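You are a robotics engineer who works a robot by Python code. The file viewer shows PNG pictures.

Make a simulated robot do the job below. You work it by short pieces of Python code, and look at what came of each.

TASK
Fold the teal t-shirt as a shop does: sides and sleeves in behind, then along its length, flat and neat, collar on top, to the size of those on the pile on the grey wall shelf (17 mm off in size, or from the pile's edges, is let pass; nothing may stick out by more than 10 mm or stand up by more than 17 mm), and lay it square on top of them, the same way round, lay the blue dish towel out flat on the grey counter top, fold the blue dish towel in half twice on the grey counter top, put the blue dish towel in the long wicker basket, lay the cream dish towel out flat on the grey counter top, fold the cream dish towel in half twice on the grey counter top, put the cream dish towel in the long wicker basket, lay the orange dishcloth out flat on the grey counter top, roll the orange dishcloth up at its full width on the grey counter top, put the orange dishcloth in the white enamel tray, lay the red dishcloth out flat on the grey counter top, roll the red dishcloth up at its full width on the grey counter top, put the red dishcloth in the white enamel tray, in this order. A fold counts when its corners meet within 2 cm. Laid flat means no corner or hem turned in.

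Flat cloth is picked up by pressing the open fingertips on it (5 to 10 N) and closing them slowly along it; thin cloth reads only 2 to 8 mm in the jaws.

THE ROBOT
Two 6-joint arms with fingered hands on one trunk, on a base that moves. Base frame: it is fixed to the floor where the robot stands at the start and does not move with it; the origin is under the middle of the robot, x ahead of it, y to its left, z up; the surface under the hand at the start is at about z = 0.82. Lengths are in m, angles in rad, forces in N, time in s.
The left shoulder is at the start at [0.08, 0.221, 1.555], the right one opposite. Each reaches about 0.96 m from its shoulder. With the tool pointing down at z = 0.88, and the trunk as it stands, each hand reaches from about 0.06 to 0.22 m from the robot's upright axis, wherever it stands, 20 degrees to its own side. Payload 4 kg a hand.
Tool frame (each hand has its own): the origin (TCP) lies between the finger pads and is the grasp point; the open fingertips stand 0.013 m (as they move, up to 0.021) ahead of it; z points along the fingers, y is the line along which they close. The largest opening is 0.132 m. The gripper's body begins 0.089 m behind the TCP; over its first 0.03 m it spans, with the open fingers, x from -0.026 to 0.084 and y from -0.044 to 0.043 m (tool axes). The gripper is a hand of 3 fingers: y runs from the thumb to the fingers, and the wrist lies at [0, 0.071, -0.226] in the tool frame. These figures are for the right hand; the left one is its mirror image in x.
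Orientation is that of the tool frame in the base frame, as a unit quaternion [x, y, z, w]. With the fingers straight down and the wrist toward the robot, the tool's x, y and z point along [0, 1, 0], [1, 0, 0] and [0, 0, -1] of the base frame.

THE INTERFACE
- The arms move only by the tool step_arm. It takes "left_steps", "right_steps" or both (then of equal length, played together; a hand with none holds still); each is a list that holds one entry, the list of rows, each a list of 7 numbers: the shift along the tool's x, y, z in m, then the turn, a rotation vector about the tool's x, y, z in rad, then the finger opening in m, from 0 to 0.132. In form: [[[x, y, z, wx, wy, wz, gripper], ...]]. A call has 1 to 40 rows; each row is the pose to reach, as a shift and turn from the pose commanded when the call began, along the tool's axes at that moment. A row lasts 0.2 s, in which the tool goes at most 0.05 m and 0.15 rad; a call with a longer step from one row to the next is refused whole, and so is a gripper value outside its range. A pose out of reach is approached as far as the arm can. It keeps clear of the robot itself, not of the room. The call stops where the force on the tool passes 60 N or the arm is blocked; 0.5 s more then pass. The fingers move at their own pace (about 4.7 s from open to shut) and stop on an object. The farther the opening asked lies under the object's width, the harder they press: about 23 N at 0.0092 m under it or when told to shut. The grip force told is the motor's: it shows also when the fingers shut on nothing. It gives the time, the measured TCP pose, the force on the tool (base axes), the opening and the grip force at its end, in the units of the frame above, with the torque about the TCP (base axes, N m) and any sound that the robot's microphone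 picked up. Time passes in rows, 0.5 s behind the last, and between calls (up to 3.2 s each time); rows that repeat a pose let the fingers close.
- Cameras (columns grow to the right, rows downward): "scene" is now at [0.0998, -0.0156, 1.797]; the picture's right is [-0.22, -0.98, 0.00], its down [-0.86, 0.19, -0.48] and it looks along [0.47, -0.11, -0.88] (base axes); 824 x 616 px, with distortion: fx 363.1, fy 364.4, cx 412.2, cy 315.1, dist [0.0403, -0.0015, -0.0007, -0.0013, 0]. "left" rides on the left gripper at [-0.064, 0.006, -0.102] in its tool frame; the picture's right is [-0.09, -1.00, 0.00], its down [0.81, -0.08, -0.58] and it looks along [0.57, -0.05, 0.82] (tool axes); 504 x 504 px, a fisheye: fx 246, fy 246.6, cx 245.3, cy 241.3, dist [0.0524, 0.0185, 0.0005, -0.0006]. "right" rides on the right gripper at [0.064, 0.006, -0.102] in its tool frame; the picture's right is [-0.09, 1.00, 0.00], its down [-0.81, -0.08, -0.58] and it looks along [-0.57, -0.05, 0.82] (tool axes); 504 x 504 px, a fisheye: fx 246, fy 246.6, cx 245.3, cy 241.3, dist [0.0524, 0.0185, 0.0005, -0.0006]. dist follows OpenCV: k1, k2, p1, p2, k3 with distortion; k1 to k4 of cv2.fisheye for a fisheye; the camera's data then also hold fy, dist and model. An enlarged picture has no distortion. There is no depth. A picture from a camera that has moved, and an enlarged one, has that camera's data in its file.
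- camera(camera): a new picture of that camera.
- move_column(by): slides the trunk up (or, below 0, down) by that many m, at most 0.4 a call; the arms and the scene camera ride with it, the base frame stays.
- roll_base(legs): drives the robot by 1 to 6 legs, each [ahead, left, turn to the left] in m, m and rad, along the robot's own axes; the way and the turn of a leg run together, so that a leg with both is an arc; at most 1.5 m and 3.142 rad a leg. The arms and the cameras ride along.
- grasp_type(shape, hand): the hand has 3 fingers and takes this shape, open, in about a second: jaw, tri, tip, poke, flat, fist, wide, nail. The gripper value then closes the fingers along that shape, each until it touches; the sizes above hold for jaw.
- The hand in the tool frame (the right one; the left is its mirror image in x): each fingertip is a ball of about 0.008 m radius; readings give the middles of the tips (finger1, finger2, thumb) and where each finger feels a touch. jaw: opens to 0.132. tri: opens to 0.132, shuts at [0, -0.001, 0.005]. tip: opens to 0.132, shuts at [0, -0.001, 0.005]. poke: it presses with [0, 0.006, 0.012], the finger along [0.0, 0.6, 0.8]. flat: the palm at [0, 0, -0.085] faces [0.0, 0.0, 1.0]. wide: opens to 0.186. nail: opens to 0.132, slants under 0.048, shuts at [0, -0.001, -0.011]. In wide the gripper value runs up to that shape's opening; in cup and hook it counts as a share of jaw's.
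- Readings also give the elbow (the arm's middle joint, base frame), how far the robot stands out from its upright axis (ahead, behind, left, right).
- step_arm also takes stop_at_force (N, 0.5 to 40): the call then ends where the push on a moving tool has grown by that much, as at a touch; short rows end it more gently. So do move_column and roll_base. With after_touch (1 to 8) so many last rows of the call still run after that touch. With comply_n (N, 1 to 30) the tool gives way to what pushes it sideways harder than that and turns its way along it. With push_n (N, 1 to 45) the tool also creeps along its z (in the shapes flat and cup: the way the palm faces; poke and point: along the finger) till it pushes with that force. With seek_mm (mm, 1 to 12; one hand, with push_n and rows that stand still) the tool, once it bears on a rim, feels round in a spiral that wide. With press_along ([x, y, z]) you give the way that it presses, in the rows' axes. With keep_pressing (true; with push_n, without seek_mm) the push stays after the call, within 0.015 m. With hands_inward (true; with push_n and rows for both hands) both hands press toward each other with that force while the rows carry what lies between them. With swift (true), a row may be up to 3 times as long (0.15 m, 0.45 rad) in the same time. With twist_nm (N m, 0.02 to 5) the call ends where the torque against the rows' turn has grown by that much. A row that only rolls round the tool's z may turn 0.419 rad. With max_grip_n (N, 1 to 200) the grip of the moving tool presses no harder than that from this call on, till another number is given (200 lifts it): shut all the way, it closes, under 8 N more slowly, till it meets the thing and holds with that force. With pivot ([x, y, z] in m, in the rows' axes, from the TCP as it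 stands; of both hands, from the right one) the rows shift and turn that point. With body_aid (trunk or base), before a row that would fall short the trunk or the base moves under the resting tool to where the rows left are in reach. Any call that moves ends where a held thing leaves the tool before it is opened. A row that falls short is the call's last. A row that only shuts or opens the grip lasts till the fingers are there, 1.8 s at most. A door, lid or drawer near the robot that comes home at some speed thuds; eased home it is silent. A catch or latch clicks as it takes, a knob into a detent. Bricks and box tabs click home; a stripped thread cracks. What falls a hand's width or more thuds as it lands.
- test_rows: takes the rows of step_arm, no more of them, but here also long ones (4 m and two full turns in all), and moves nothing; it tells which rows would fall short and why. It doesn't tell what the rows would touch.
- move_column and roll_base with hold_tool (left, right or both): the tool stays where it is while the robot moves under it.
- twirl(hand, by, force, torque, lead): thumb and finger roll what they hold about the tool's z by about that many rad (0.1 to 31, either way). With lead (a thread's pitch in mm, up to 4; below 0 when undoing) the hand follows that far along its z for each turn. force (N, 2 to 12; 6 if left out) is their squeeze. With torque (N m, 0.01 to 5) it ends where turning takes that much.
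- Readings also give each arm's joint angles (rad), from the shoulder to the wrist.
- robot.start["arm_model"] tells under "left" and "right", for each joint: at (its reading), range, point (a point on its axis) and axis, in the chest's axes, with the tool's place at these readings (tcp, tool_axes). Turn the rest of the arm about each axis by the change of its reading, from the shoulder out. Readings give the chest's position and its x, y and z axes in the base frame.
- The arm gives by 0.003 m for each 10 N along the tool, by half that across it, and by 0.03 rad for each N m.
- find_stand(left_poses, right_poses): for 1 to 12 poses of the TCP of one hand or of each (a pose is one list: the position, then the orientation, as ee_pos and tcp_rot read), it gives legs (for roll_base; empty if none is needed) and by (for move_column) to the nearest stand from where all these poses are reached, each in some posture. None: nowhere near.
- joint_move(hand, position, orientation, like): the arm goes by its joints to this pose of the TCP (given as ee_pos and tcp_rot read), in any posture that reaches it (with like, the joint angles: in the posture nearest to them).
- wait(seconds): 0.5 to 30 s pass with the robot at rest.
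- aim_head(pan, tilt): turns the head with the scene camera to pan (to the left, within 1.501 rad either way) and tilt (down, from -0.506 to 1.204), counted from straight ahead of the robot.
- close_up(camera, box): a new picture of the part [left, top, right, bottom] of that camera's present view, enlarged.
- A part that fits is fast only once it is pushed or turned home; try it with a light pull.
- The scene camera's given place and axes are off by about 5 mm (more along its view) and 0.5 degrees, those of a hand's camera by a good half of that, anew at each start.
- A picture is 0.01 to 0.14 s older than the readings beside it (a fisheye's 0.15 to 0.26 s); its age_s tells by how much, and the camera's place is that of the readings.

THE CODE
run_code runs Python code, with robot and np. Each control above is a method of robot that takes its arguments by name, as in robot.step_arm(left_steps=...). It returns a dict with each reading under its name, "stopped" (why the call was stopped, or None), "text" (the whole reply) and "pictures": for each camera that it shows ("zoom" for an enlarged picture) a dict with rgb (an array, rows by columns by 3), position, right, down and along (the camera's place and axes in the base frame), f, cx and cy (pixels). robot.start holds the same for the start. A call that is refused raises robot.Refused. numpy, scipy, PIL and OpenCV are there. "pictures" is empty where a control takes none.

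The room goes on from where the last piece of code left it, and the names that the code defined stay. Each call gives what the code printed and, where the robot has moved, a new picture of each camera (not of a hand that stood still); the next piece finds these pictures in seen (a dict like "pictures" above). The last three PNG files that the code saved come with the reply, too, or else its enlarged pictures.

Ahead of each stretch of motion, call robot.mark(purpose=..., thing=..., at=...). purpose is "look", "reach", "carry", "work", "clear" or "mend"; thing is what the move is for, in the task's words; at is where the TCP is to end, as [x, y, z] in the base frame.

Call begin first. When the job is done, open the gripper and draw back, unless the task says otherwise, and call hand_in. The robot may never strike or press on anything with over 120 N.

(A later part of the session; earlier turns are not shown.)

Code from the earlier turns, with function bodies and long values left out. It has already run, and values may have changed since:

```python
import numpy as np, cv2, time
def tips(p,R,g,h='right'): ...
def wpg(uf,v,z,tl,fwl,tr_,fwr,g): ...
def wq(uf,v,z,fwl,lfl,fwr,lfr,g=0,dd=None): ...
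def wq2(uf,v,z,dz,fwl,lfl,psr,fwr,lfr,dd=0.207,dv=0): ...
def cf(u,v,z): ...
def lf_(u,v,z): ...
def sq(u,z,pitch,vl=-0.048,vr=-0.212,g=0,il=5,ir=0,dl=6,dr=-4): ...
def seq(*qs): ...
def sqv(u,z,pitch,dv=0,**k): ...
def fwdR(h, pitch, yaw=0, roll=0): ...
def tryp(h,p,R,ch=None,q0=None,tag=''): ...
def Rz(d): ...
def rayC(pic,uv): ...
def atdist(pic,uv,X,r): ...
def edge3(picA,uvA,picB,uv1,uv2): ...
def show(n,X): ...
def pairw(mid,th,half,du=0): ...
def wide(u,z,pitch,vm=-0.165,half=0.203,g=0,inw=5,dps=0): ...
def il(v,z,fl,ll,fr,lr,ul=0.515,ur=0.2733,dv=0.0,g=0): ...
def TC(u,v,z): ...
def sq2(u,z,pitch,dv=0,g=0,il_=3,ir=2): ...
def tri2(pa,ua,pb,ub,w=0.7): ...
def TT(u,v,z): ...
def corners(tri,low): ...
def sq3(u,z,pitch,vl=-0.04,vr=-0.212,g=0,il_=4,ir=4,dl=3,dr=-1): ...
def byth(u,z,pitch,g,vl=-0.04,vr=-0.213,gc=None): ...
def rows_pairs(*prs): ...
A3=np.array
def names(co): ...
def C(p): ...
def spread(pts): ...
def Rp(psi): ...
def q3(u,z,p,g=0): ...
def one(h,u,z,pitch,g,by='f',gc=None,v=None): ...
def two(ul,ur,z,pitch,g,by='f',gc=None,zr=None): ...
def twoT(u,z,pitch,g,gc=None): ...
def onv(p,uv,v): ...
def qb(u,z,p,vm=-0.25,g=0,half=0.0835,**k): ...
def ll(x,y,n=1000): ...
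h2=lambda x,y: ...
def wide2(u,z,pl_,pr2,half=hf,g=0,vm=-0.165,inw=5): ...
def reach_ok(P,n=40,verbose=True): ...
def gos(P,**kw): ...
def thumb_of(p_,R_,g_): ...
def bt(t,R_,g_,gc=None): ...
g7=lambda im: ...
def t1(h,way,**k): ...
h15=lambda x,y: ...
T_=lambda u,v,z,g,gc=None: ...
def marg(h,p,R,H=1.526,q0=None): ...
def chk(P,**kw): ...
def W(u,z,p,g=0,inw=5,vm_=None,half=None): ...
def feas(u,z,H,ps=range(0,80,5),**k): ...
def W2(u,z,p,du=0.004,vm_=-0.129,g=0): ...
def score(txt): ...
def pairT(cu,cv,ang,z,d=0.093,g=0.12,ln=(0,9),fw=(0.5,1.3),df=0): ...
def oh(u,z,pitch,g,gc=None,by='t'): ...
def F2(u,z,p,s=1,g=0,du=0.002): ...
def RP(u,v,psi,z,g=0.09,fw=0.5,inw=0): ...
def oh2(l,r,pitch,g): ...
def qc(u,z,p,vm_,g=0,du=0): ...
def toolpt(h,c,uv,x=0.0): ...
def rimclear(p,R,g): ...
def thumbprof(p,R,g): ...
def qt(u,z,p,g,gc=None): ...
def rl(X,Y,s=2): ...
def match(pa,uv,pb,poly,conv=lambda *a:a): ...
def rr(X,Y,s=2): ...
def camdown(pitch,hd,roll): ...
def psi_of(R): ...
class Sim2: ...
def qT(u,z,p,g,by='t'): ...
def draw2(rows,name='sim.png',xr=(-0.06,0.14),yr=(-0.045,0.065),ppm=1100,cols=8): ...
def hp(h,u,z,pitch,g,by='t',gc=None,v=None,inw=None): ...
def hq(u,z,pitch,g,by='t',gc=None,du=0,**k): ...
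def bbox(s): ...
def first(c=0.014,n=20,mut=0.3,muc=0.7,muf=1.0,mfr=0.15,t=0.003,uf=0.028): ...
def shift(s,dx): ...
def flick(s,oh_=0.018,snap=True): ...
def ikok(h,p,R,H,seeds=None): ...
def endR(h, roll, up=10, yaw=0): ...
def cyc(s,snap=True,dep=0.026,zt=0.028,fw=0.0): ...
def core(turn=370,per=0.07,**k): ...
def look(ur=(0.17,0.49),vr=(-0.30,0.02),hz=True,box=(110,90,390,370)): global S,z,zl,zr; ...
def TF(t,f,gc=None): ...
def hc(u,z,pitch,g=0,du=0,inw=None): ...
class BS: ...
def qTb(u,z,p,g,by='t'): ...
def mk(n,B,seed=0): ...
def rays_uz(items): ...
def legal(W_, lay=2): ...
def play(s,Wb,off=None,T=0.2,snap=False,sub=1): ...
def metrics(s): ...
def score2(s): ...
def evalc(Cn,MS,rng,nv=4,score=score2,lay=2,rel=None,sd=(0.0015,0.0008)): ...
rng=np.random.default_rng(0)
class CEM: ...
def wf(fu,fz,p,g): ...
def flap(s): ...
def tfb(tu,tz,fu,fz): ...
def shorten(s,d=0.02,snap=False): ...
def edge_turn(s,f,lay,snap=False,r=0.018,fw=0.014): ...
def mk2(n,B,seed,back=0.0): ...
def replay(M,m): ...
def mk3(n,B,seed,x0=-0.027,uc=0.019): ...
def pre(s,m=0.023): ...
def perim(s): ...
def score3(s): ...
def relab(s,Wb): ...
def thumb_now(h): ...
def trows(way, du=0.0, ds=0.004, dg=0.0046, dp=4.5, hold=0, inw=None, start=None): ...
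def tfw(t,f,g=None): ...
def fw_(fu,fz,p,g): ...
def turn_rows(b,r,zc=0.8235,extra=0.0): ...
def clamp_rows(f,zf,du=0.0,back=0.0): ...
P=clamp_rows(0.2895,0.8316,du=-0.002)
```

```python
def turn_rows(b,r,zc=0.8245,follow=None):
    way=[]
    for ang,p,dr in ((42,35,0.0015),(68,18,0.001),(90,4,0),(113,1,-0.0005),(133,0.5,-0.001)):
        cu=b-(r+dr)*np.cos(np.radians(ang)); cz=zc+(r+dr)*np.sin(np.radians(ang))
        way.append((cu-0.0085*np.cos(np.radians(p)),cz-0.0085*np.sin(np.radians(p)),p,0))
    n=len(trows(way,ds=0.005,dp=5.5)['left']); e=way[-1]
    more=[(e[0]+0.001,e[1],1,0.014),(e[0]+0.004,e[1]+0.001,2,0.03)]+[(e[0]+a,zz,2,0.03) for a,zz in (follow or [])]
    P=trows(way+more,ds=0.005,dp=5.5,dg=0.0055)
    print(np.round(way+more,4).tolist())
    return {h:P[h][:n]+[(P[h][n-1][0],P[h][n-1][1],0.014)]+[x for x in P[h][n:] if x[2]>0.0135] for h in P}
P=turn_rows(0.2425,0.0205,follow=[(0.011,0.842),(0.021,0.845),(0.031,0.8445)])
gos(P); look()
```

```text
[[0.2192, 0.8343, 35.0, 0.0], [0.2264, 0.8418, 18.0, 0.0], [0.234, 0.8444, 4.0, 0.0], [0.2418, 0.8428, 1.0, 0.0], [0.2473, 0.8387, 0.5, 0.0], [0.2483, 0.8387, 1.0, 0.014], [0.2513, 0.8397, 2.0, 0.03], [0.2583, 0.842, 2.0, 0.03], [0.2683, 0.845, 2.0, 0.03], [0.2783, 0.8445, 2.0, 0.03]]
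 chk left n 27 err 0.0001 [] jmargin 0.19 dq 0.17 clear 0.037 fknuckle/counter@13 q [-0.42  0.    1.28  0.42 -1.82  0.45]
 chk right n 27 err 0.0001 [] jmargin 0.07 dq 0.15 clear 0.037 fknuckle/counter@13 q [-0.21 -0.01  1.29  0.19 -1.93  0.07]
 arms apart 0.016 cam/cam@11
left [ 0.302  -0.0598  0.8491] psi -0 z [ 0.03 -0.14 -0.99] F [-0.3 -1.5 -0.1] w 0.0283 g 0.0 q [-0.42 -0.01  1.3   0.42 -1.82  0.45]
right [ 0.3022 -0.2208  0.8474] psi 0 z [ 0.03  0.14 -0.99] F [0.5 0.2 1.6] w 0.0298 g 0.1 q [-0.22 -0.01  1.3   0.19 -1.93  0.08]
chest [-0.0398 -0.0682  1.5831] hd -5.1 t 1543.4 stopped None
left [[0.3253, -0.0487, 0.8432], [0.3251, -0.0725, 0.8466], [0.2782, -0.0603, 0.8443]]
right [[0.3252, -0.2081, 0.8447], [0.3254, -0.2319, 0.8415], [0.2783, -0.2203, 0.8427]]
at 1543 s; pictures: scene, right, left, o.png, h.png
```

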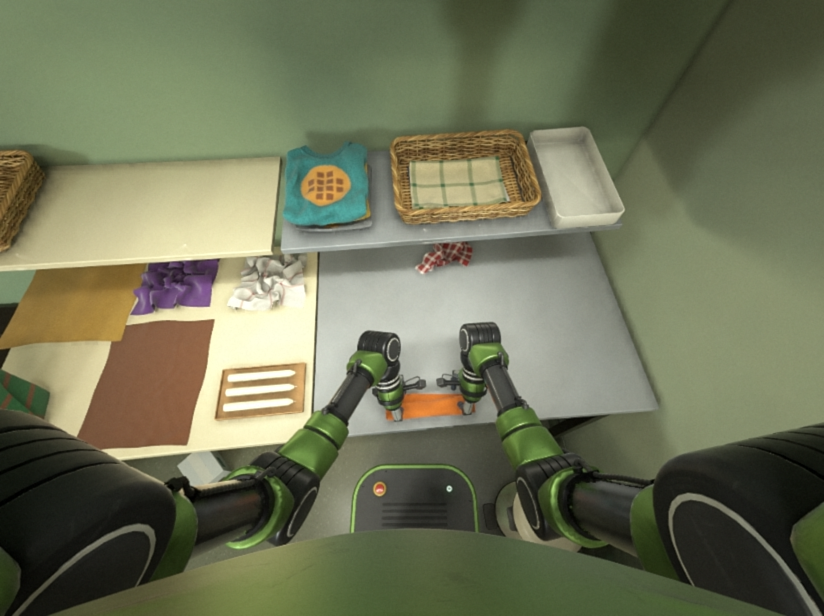

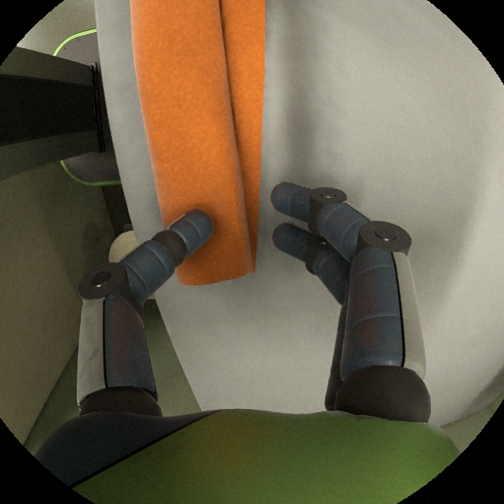

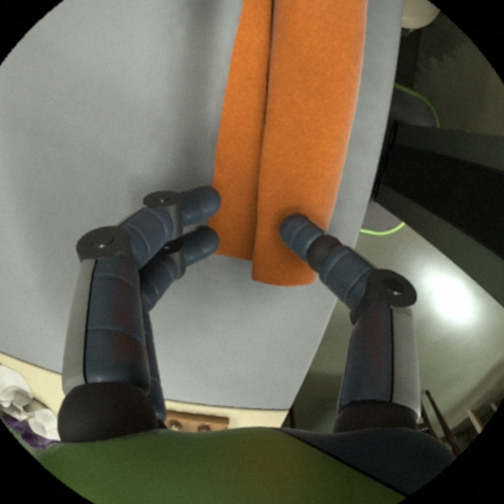

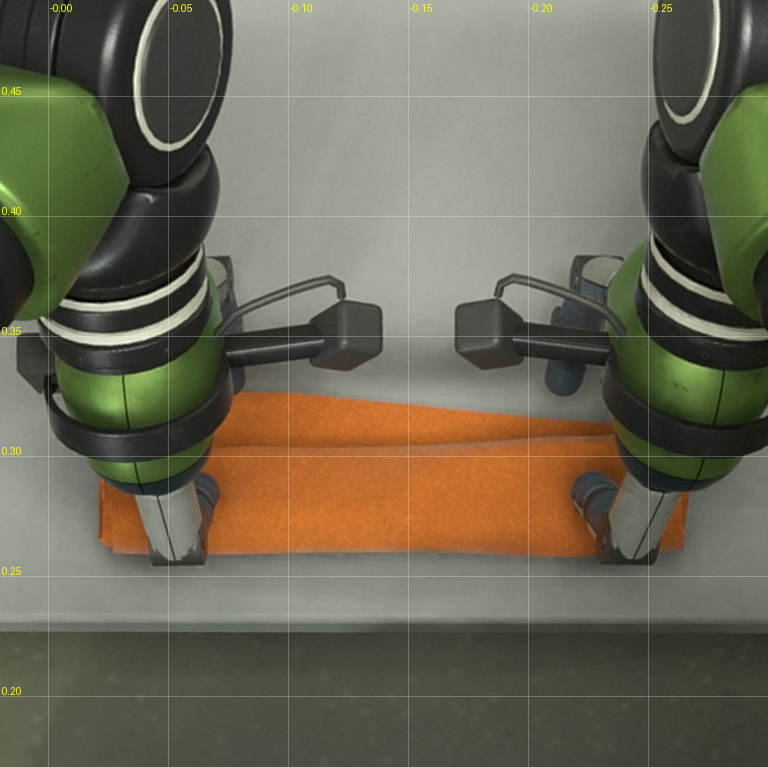

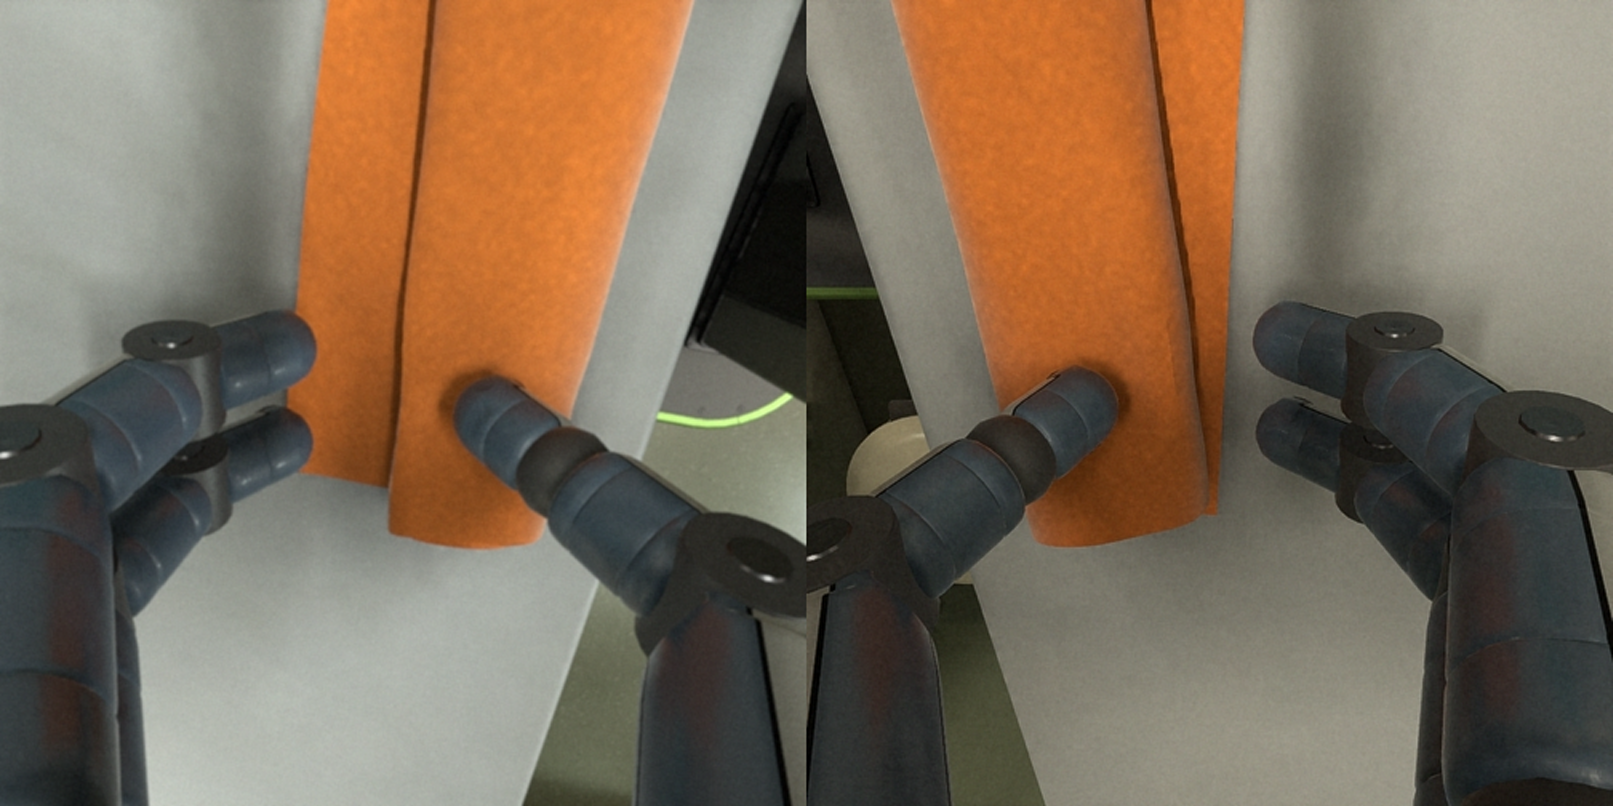

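```python
def flatspiral(n,B,seed,slack=0.009,tail=0.014):
    r=np.random.default_rng(seed); lh=lambda a,b:a+(b-a)*(r.permutation(B)+0.5)/B
    par=dict(c=lh(0.0105,0.0135),t=lh(0.0018,0.0028),mut=lh(0.35,0.6),muc=lh(0.5,1.0),muf=lh(0.8,1.4),mfr=lh(0.25,0.6)*20/(n-1)); X=np.zeros((B,n,2)); l=0.237/(n-1)
    for b in range(B):
        t=par['t'][b]*1.5; w=0.031+r.uniform(-0.002,0.002); x0=0.04
        arc=lambda cx,cy,rr,a0,a1:[(cx+rr*np.cos(a),cy+rr*np.sin(a)) for a in np.radians(np.linspace(a0,a1,30))]
        H=0.0012+5.5*t; cy=(H+0.0012)/2; r4=cy-0.0012
        pts=[(x0+2,0),]; pts=[(x0+4*0,cy)]
        pts=[(x0+0.002,cy+0.0)]+arc(x0+w,cy+0.6*t,0.6*t,-90,90)[::-1][:0]
        pts=[(x0+0.002,cy+0.7*t),(x0+w-0.002,cy+0.7*t)]+arc(x0+w-0.002,cy,0.7*t,90,-90)+arc(x0+0.002,cy+0.5*t,1.2*t,270,90)+arc(x0+w-0.002,cy,1.7*t,90,-90)[:0]
        pts=[(x0+0.002,cy-0.6*t),(x0+w-0.003,cy-0.6*t)][::-1]
        pts=[(x0+w-0.003,cy-0.6*t+0.0)]
        # hem, then outward, turning against the clock
        pts=[(x0+0.003,cy-0.55*t)]+arc(x0+w-0.003,cy,0.55*t,-90,90)+arc(x0+0.002,cy-0.55*t,1.1*t,90,270)+arc(x0+w-0.003,cy,1.65*t,-90,90)+arc(x0+0.002-slack,cy-0.55*t,2.2*t,90,270)+[(x0+0.3,cy-2.75*t)]
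        pts=np.array(pts); d=np.r_[0,np.cumsum(np.linalg.norm(np.diff(pts,axis=0),axis=1))]; ss=np.arange(0,0.33,0.0001); den=np.c_[np.interp(ss,d,pts[:,0]),np.interp(ss,d,pts[:,1])]
        out=[den[0]]; i=0
        while len(out)<n:
            while np.linalg.norm(den[i]-out[-1])<l: i+=1
            out.append(den[i])
        X[b]=out
    s=BS(X,par); s.go([qTb(0.05,0.07,0,0.03)],0.6,True); return s
MI=[flatspiral(n,12,n) for n in (27,33)]
for s in MI: a,b,h=s.box(); print(np.round(s.wind()),np.round((b-a)*1000),np.round(h*1000),np.round((s.x[:,-1,0]-b)*1000))
MI=[s.take(np.nonzero(np.abs(s.wind()-720)<50)[0]) for s in MI]
def score4(s):
    th=s.theta(); neg=np.maximum(-th-0.15,0).sum(1); x=s.x; w=x[...,0].max(1)-x[...,0].min(1); h=x[...,1].max(1)
    return s.wind()/360-0.25*neg-(w-0.04)/0.02
c7=A3([(-0.028,0.034,4,0.04),(-0.034,0.010,10,0.040),(-0.02,0.0095,12,0.026),(-0.004,0.014,8,0.010),(0.008,0.02,2,0.008),(0.016,0.022,2,0.03),(0.03,0.026,2,0.03),(0.042,0.026,2,0.03)])
print([np.round(score4(s),1) for s in MI]); print(np.round(evalc(c7[None],MI,rng,nv=min(s.B for s in MI),rel=relab,score=score4,lay=1),1))
rows=[]
for M in MI:
    s=M.take(np.arange(M.B)); play(s,legal(relab(s,np.repeat(c7[None],s.B,0)),1),snap=True); rows+=[s.frames(i) for i in range(4)]
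draw2(rows,xr=(0.0,0.13),yr=(-0.005,0.05),ppm=1450,cols=9)
```

```text
[713. 715. 707. 706. 727. 717. 719. 716. 699. 719. 729. 721.] [44. 49. 44. 39. 48. 48. 47. 49. 42. 49. 51. 45.] [18. 16. 16. 15. 18. 17. 18. 16. 18. 18. 18. 15.] [46. 33. 66. 80. 46. 58. 42. 36. 73. 56. 18. 50.]
[719. 728. 731. 732. 734. 733. 721. 721. 735. 736. 721. 733.] [44. 51. 49. 49. 46. 47. 42. 42. 46. 48. 45. 45.] [17. 18. 19. 17. 18. 19. 15. 15. 17. 20. 16. 17.] [58. 28. 30. 37. 44. 39. 64. 64. 45. 35. 56. 47.]
[array([-0.5, -0.1, -1.5, -2. , -0.7, -1.3, -0.4, -0.3, -1.8, -1.2,  0.6, -0.8]), array([-1.1,  0. ,  0.1, -0.3, -0.5, -0.3, -1.3, -1.3, -0.5, -0.1, -1.1, -0.6])]
[[ 1.9 -0.4 -0.4  1.4  2.2  0.9  0.6  0.1 -0.6 -0.5 -0.9  0.6  1.1  0.   2.1  1.8  0.2  1.4  2.   1.9  0.2  1.7  2.2  0.9]]
at 1543 s; pictures: sim.png
```

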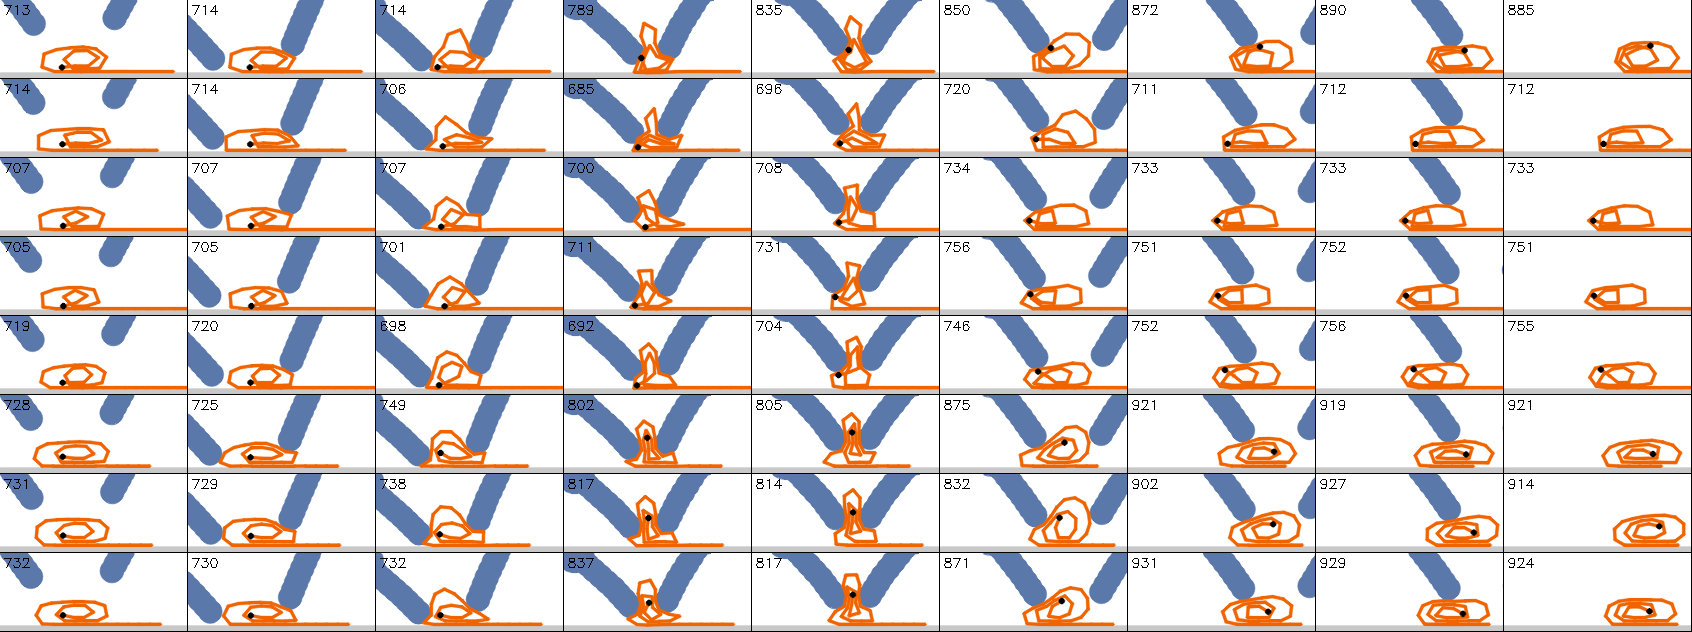

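```python
def score4(s):
    th=s.theta(); neg=np.maximum(-th-0.15,0).sum(1); a,b,h=s.box(); b=np.where(s.x[...,1]>0.005,s.x[...,0],0).max(1)
    return np.minimum(s.wind(),920)/180-0.25*neg-(b-a-0.04)/0.008
print([np.round(score4(s),1) for s in MI])
O7=CEM(c7,(0.004,0.003,5,0.004),rel=relab,score=score4,lay=1,sd=(0.002,0.0008)); O7.run(MI,150,N=36,nv=3)
print(np.round(legal(O7.m+A3([0.07,0,0,0]),1)-A3([0.07,0,0,0]),4)); rows=[]
for M in MI:
    s=M.take(np.arange(M.B)); play(s,legal(relab(s,np.repeat(O7.m[None],s.B,0)),1),snap=True); rows+=[s.frames(i) for i in range(4)]; a,b,h=s.box(); print(np.round(s.wind()),np.round((b-a)*1000),np.round(h*1000))
draw2(rows,xr=(0.0,0.13),yr=(-0.005,0.05),ppm=1450,cols=9)
```

```text
[array([3.4, 2.9, 3.4, 4. , 3. , 3. , 3.1, 2.8, 3.7, 2.9, 2.7, 3.4]), array([3.5, 2.7, 2.9, 3. , 3.3, 3.2, 3.7, 3.7, 3.3, 3.1, 3.4, 3.4])]
[(4.66, 4.22, 4.7), (4.55, 4.24, 4.71), (4.78, 4.48, 5.17), (4.78, 4.33, 4.78), (4.48, 4.28, 4.77), (4.6, 4.5, 4.99), (4.56, 4.33, 4.82), (4.31, 4.38, 4.92), (4.19, 4.21, 4.83), (4.68, 4.58, 5.11), (4.94, 4.71, 5.14), (4.54, 4.55, 5.04)]
[[-0.0308  0.0289 10.3866  0.0259]
 [-0.0336  0.009  17.1876  0.0291]
 [-0.0116  0.0094  1.6791  0.0217]
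 [ 0.003   0.0105  0.      0.0098]
 [-0.0083  0.0254  0.      0.0038]
 [ 0.0022  0.0249  0.      0.0241]
 [ 0.028   0.0266  0.      0.0248]
 [ 0.0421  0.0266  0.      0.032 ]]
[826. 882. 717. 881. 764. 944. 892. 891. 886. 918. 980. 762.] [45. 49. 45. 38. 44. 38. 42. 39. 41. 43. 50. 42.] [22. 19. 17. 20. 25. 22. 20. 19. 20. 18. 24. 20.]
[886. 916. 917. 923. 779. 929. 948. 925. 923. 915. 902. 930.] [39. 41. 44. 42. 40. 39. 38. 39. 40. 42. 40. 38.] [21. 19. 21. 19. 22. 22. 20. 19. 20. 22. 19. 21.]
at 1543 s; pictures: sim.png
```

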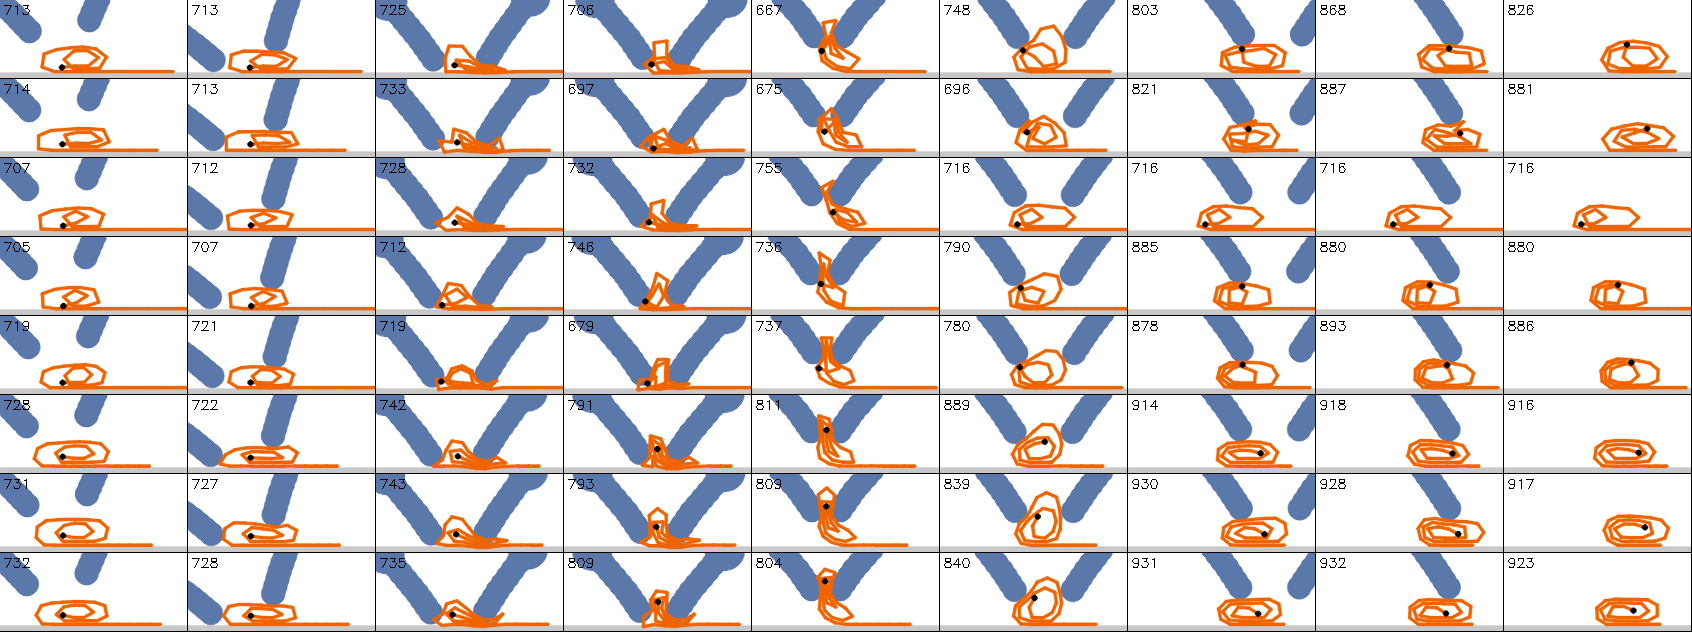

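```python
cu=0.278
P=trows([(cu-0.012,0.850,3,0.03),(cu-0.031,0.848,9,0.028),tfw((cu-0.034,0.8295),(cu+0.011,0.841)),tfw((cu-0.024,0.8292),(cu+0.0135,0.8335)),tfw((cu-0.012,0.8294),(cu+0.020,0.8325)),tfw((cu+0.002,0.8305),(cu+0.026,0.8325)),(cu+0.003,0.8335,2,0.0),(cu-0.006,0.8455,0.5,0)],du=-0.001,ds=0.005,dg=0.005)
print(len(P['left']),[round(float(x[2]),3) for x in P['left']])
gos(P); look()
```

```text
25 [0.03, 0.03, 0.03, 0.03, 0.03, 0.03, 0.03, 0.03, 0.03, 0.03, 0.03, 0.027, 0.027, 0.021, 0.021, 0.017, 0.017, 0.012, 0.012, 0.007, 0.004, 0.0, 0.0, 0.0, 0.0]
 chk left n 25 err 0.0001 [] jmargin 0.18 dq 0.04 clear 0.025 tknuckle/counter@15 q [-0.44 -0.04  1.32  0.44 -1.83  0.48]
 chk right n 25 err 0.0001 [] jmargin 0.05 dq 0.04 clear 0.025 tknuckle/counter@11 q [-0.22 -0.05  1.33  0.2  -1.96  0.09]
 arms apart 0.016 cam/cam@0
left [ 0.2807 -0.0584  0.8492] psi -0 z [ 0.01 -0.14 -0.99] F [ 0.1 -1.2 -1.1] w 0.0077 g 4.2 q [-0.44 -0.05  1.33  0.44 -1.83  0.48]
right [ 0.2827 -0.2205  0.8495] psi -0 z [ 0.01  0.14 -0.99] F [1.1 1.9 1. ] w 0.005 g 8.8 q [-0.22 -0.06  1.34  0.2  -1.95  0.09]
chest [-0.0398 -0.068   1.5831] hd -5.1 t 1549.0 stopped None
left [[0.2888, -0.0472, 0.8426], [0.2887, -0.071, 0.846], [0.2717, -0.059, 0.8452]]
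right [[0.2908, -0.2079, 0.8463], [0.2908, -0.2317, 0.843], [0.2737, -0.2199, 0.8454]]
at 1550 s; pictures: scene, right, left, o.png, h.png
```

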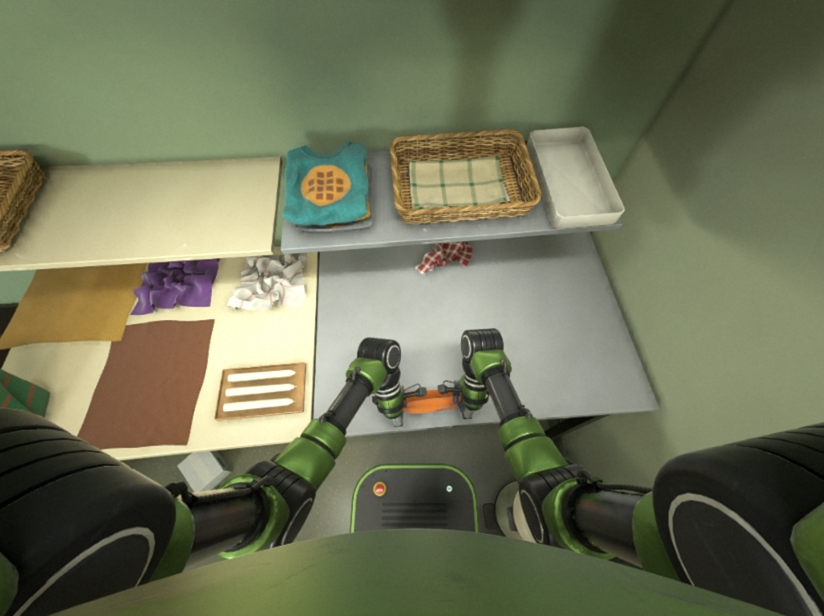

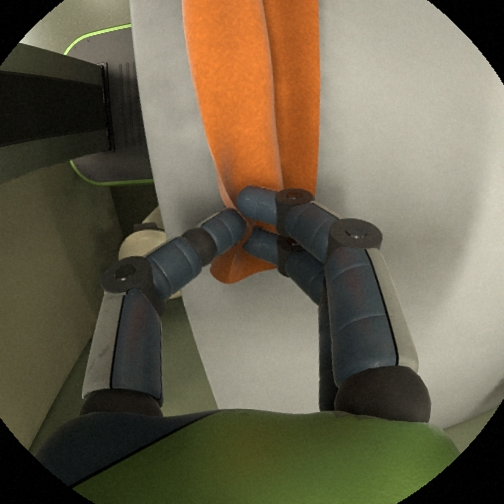

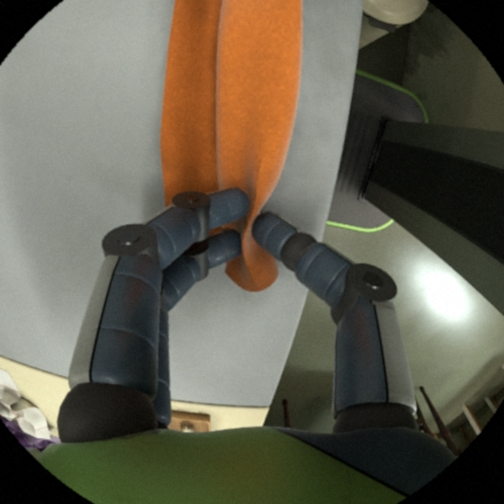

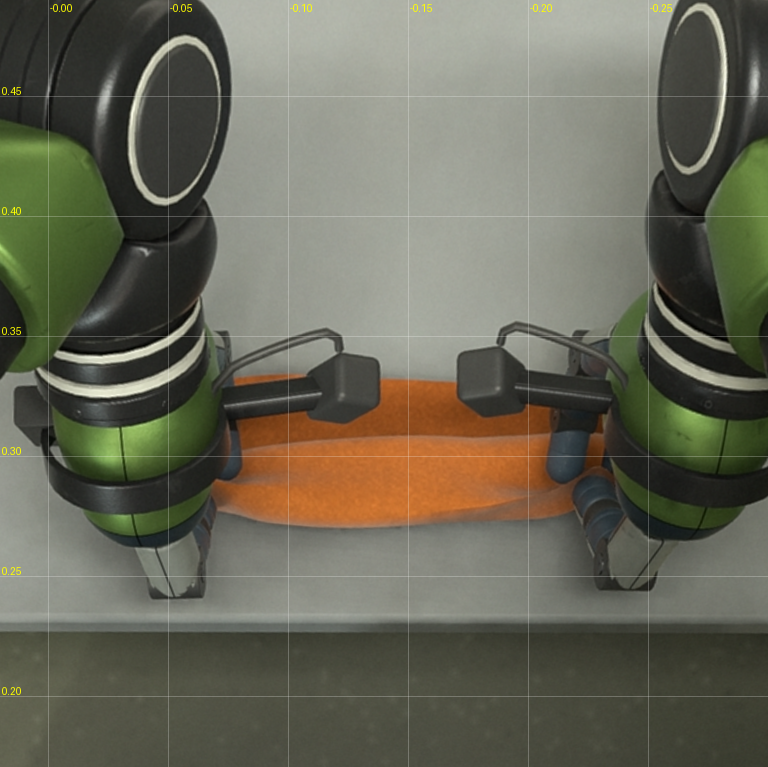

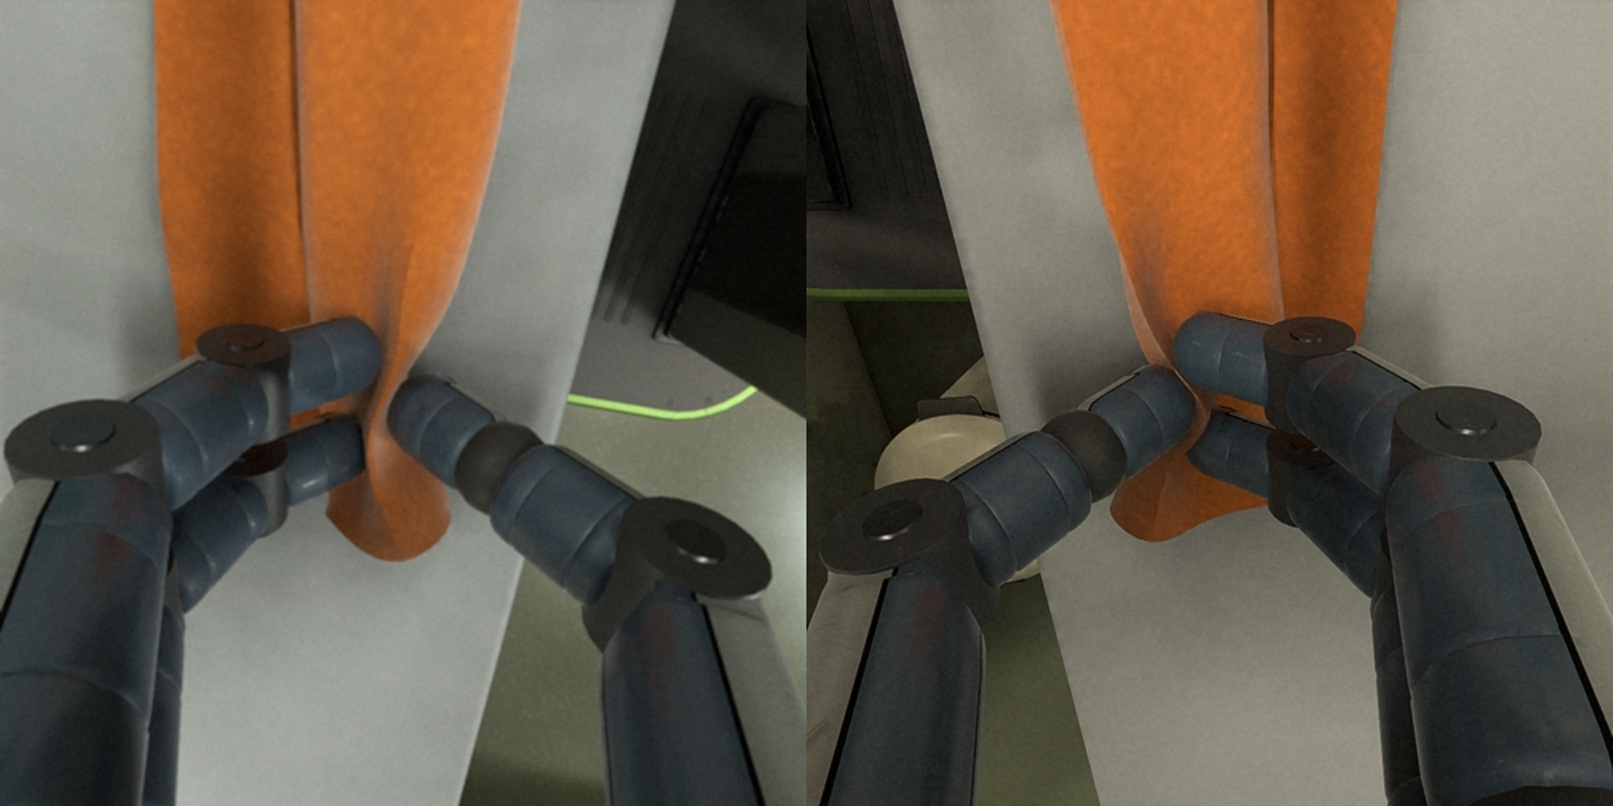

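```python
P=trows([(0.279,0.8515,0.5,0),(0.290,0.8535,0.5,0),(0.301,0.8505,0.5,0)],du=-0.001,ds=0.004)
gos(P); look()
```

```text
chk left n 9 err 0.0000 [] jmargin 0.15 dq 0.01 clear 0.046 fknuckle/counter@0 q [-0.4   0.02  1.27  0.42 -1.85  0.44]
 chk right n 9 err 0.0000 [] jmargin 0.03 dq 0.02 clear 0.046 fknuckle/counter@0 q [-0.21  0.02  1.27  0.2  -1.97  0.08]
 arms apart 0.016 cam/cam@2
left [ 0.3088 -0.0589  0.8551] psi -0 z [ 0.01 -0.14 -0.99] F [-0.5 -1.5 -0.5] w 0.0059 g 3.8 q [-0.41  0.01  1.28  0.43 -1.86  0.44]
right [ 0.3105 -0.2206  0.8546] psi -0 z [ 0.    0.14 -0.99] F [0.5 1.2 0.8] w 0.0046 g 9.0 q [-0.21  0.02  1.28  0.2  -1.97  0.08]
chest [-0.0394 -0.0681  1.5831] hd -5.1 t 1552.4 stopped None
left [[0.3169, -0.0477, 0.8485], [0.3168, -0.0714, 0.8519], [0.2998, -0.0594, 0.8511]]
right [[0.3185, -0.208, 0.8514], [0.3185, -0.2318, 0.848], [0.3015, -0.22, 0.8506]]
at 1552 s; pictures: scene, right, left, o.png, h.png
```

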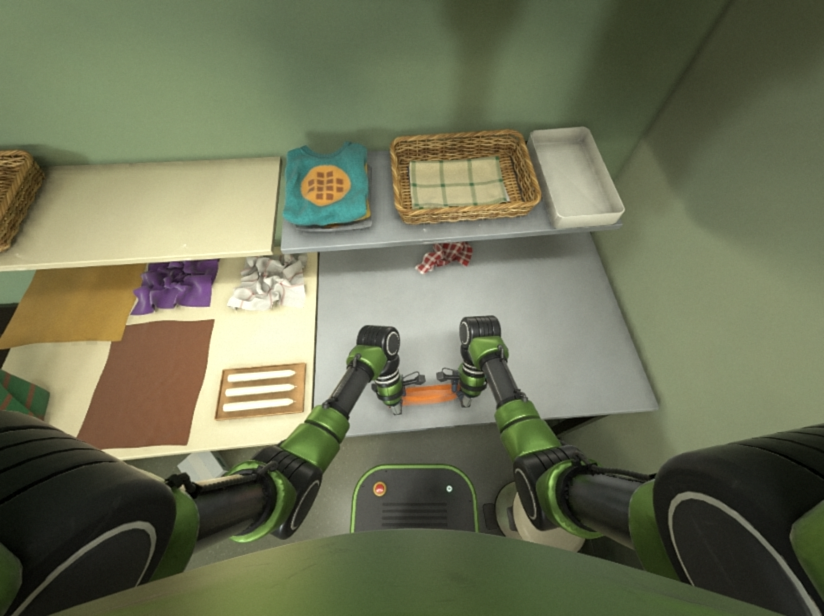

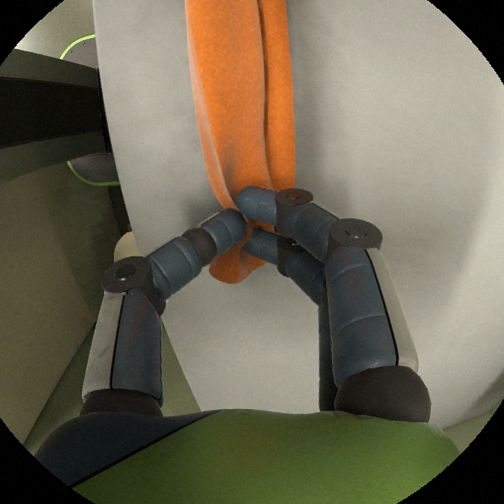

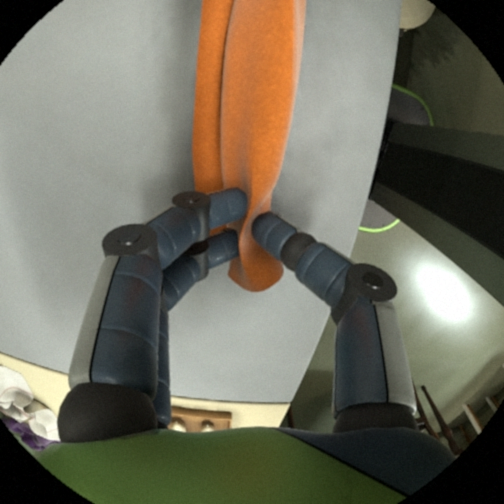

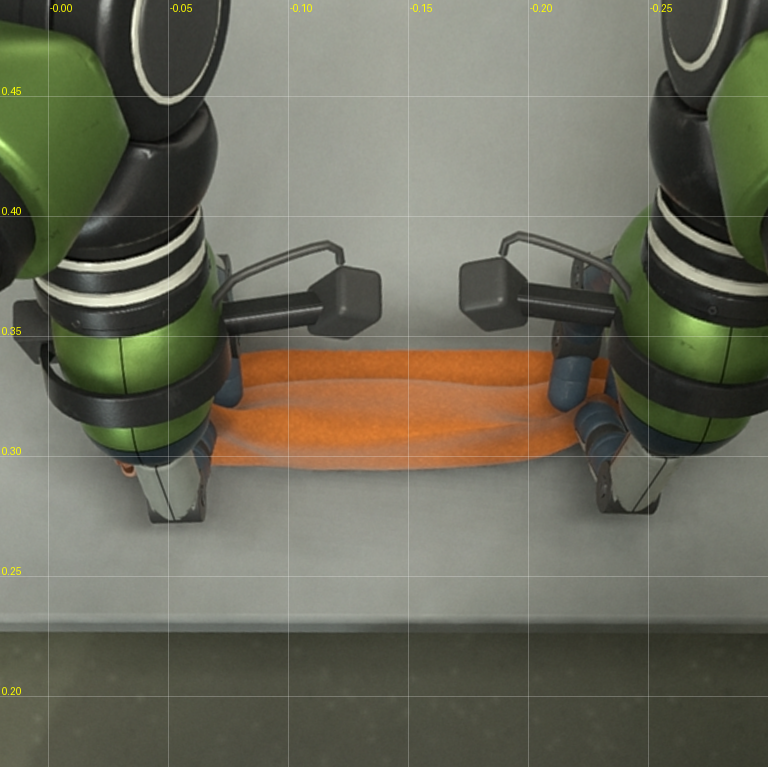

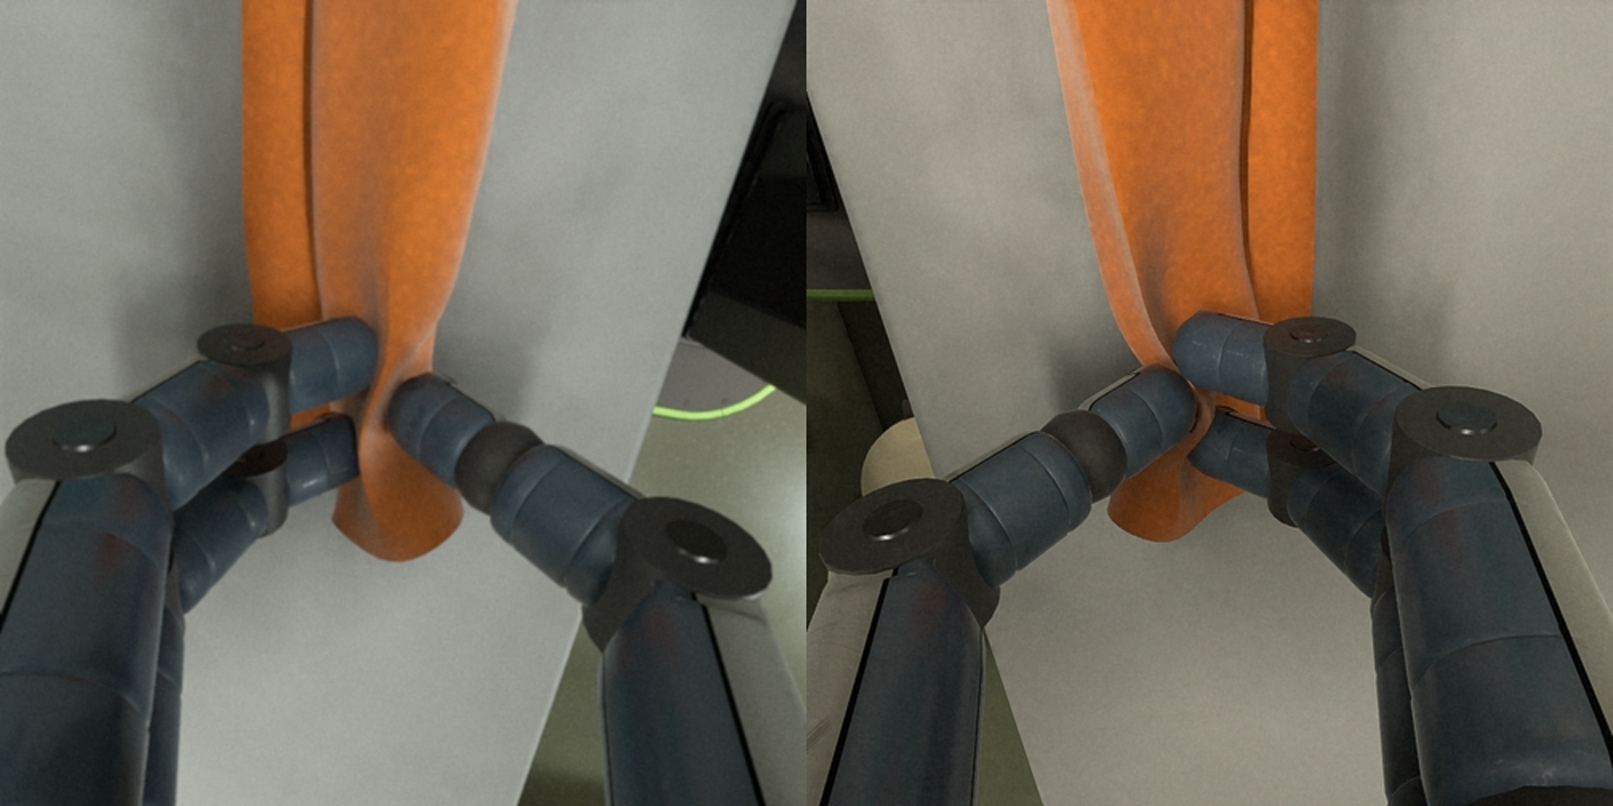

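```python
way=[(0.3025,0.8445,0.5,0)]
n=len(trows(way,du=-0.001)['left'])
P=trows(way+[(0.3035,0.8435,1,0.016),(0.308,0.843,2,0.03),(0.320,0.8455,2,0.03),(0.332,0.846,2,0.03)],du=-0.001,ds=0.004,dg=0.0055)
P={h:P[h][:n]+[(P[h][n-1][0],P[h][n-1][1],0.016)]+[x for x in P[h][n:] if x[2]>0.0155] for h in P}
gos(P); look()
```

```text
chk left n 15 err 0.0000 [] jmargin 0.16 dq 0.03 clear 0.041 tknuckle/counter@6 q [-0.36  0.13  1.13  0.38 -1.82  0.38]
 chk right n 15 err 0.0001 [] jmargin 0.05 dq 0.02 clear 0.041 tknuckle/counter@6 q [-0.19  0.14  1.12  0.18 -1.91  0.05]
 arms apart 0.016 cam/cam@3
left [ 0.3544 -0.0587  0.8509] psi 0 z [ 0.03 -0.14 -0.99] F [-0.8 -1.4 -0.7] w 0.0301 g 0.0 q [-0.36  0.12  1.15  0.39 -1.83  0.39]
right [ 0.357  -0.22    0.8504] psi -0 z [ 0.03  0.14 -0.99] F [0.6 1.8 1. ] w 0.0296 g 0.2 q [-0.2   0.13  1.13  0.18 -1.91  0.06]
chest [-0.0392 -0.0681  1.5831] hd -5.1 t 1556.5 stopped None
left [[0.3775, -0.0473, 0.845], [0.3776, -0.0711, 0.8484], [0.3306, -0.0594, 0.8462]]
right [[0.3801, -0.2074, 0.8479], [0.3802, -0.2312, 0.8446], [0.3331, -0.2194, 0.8456]]
at 1557 s; pictures: scene, right, left, o.png, h.png
```

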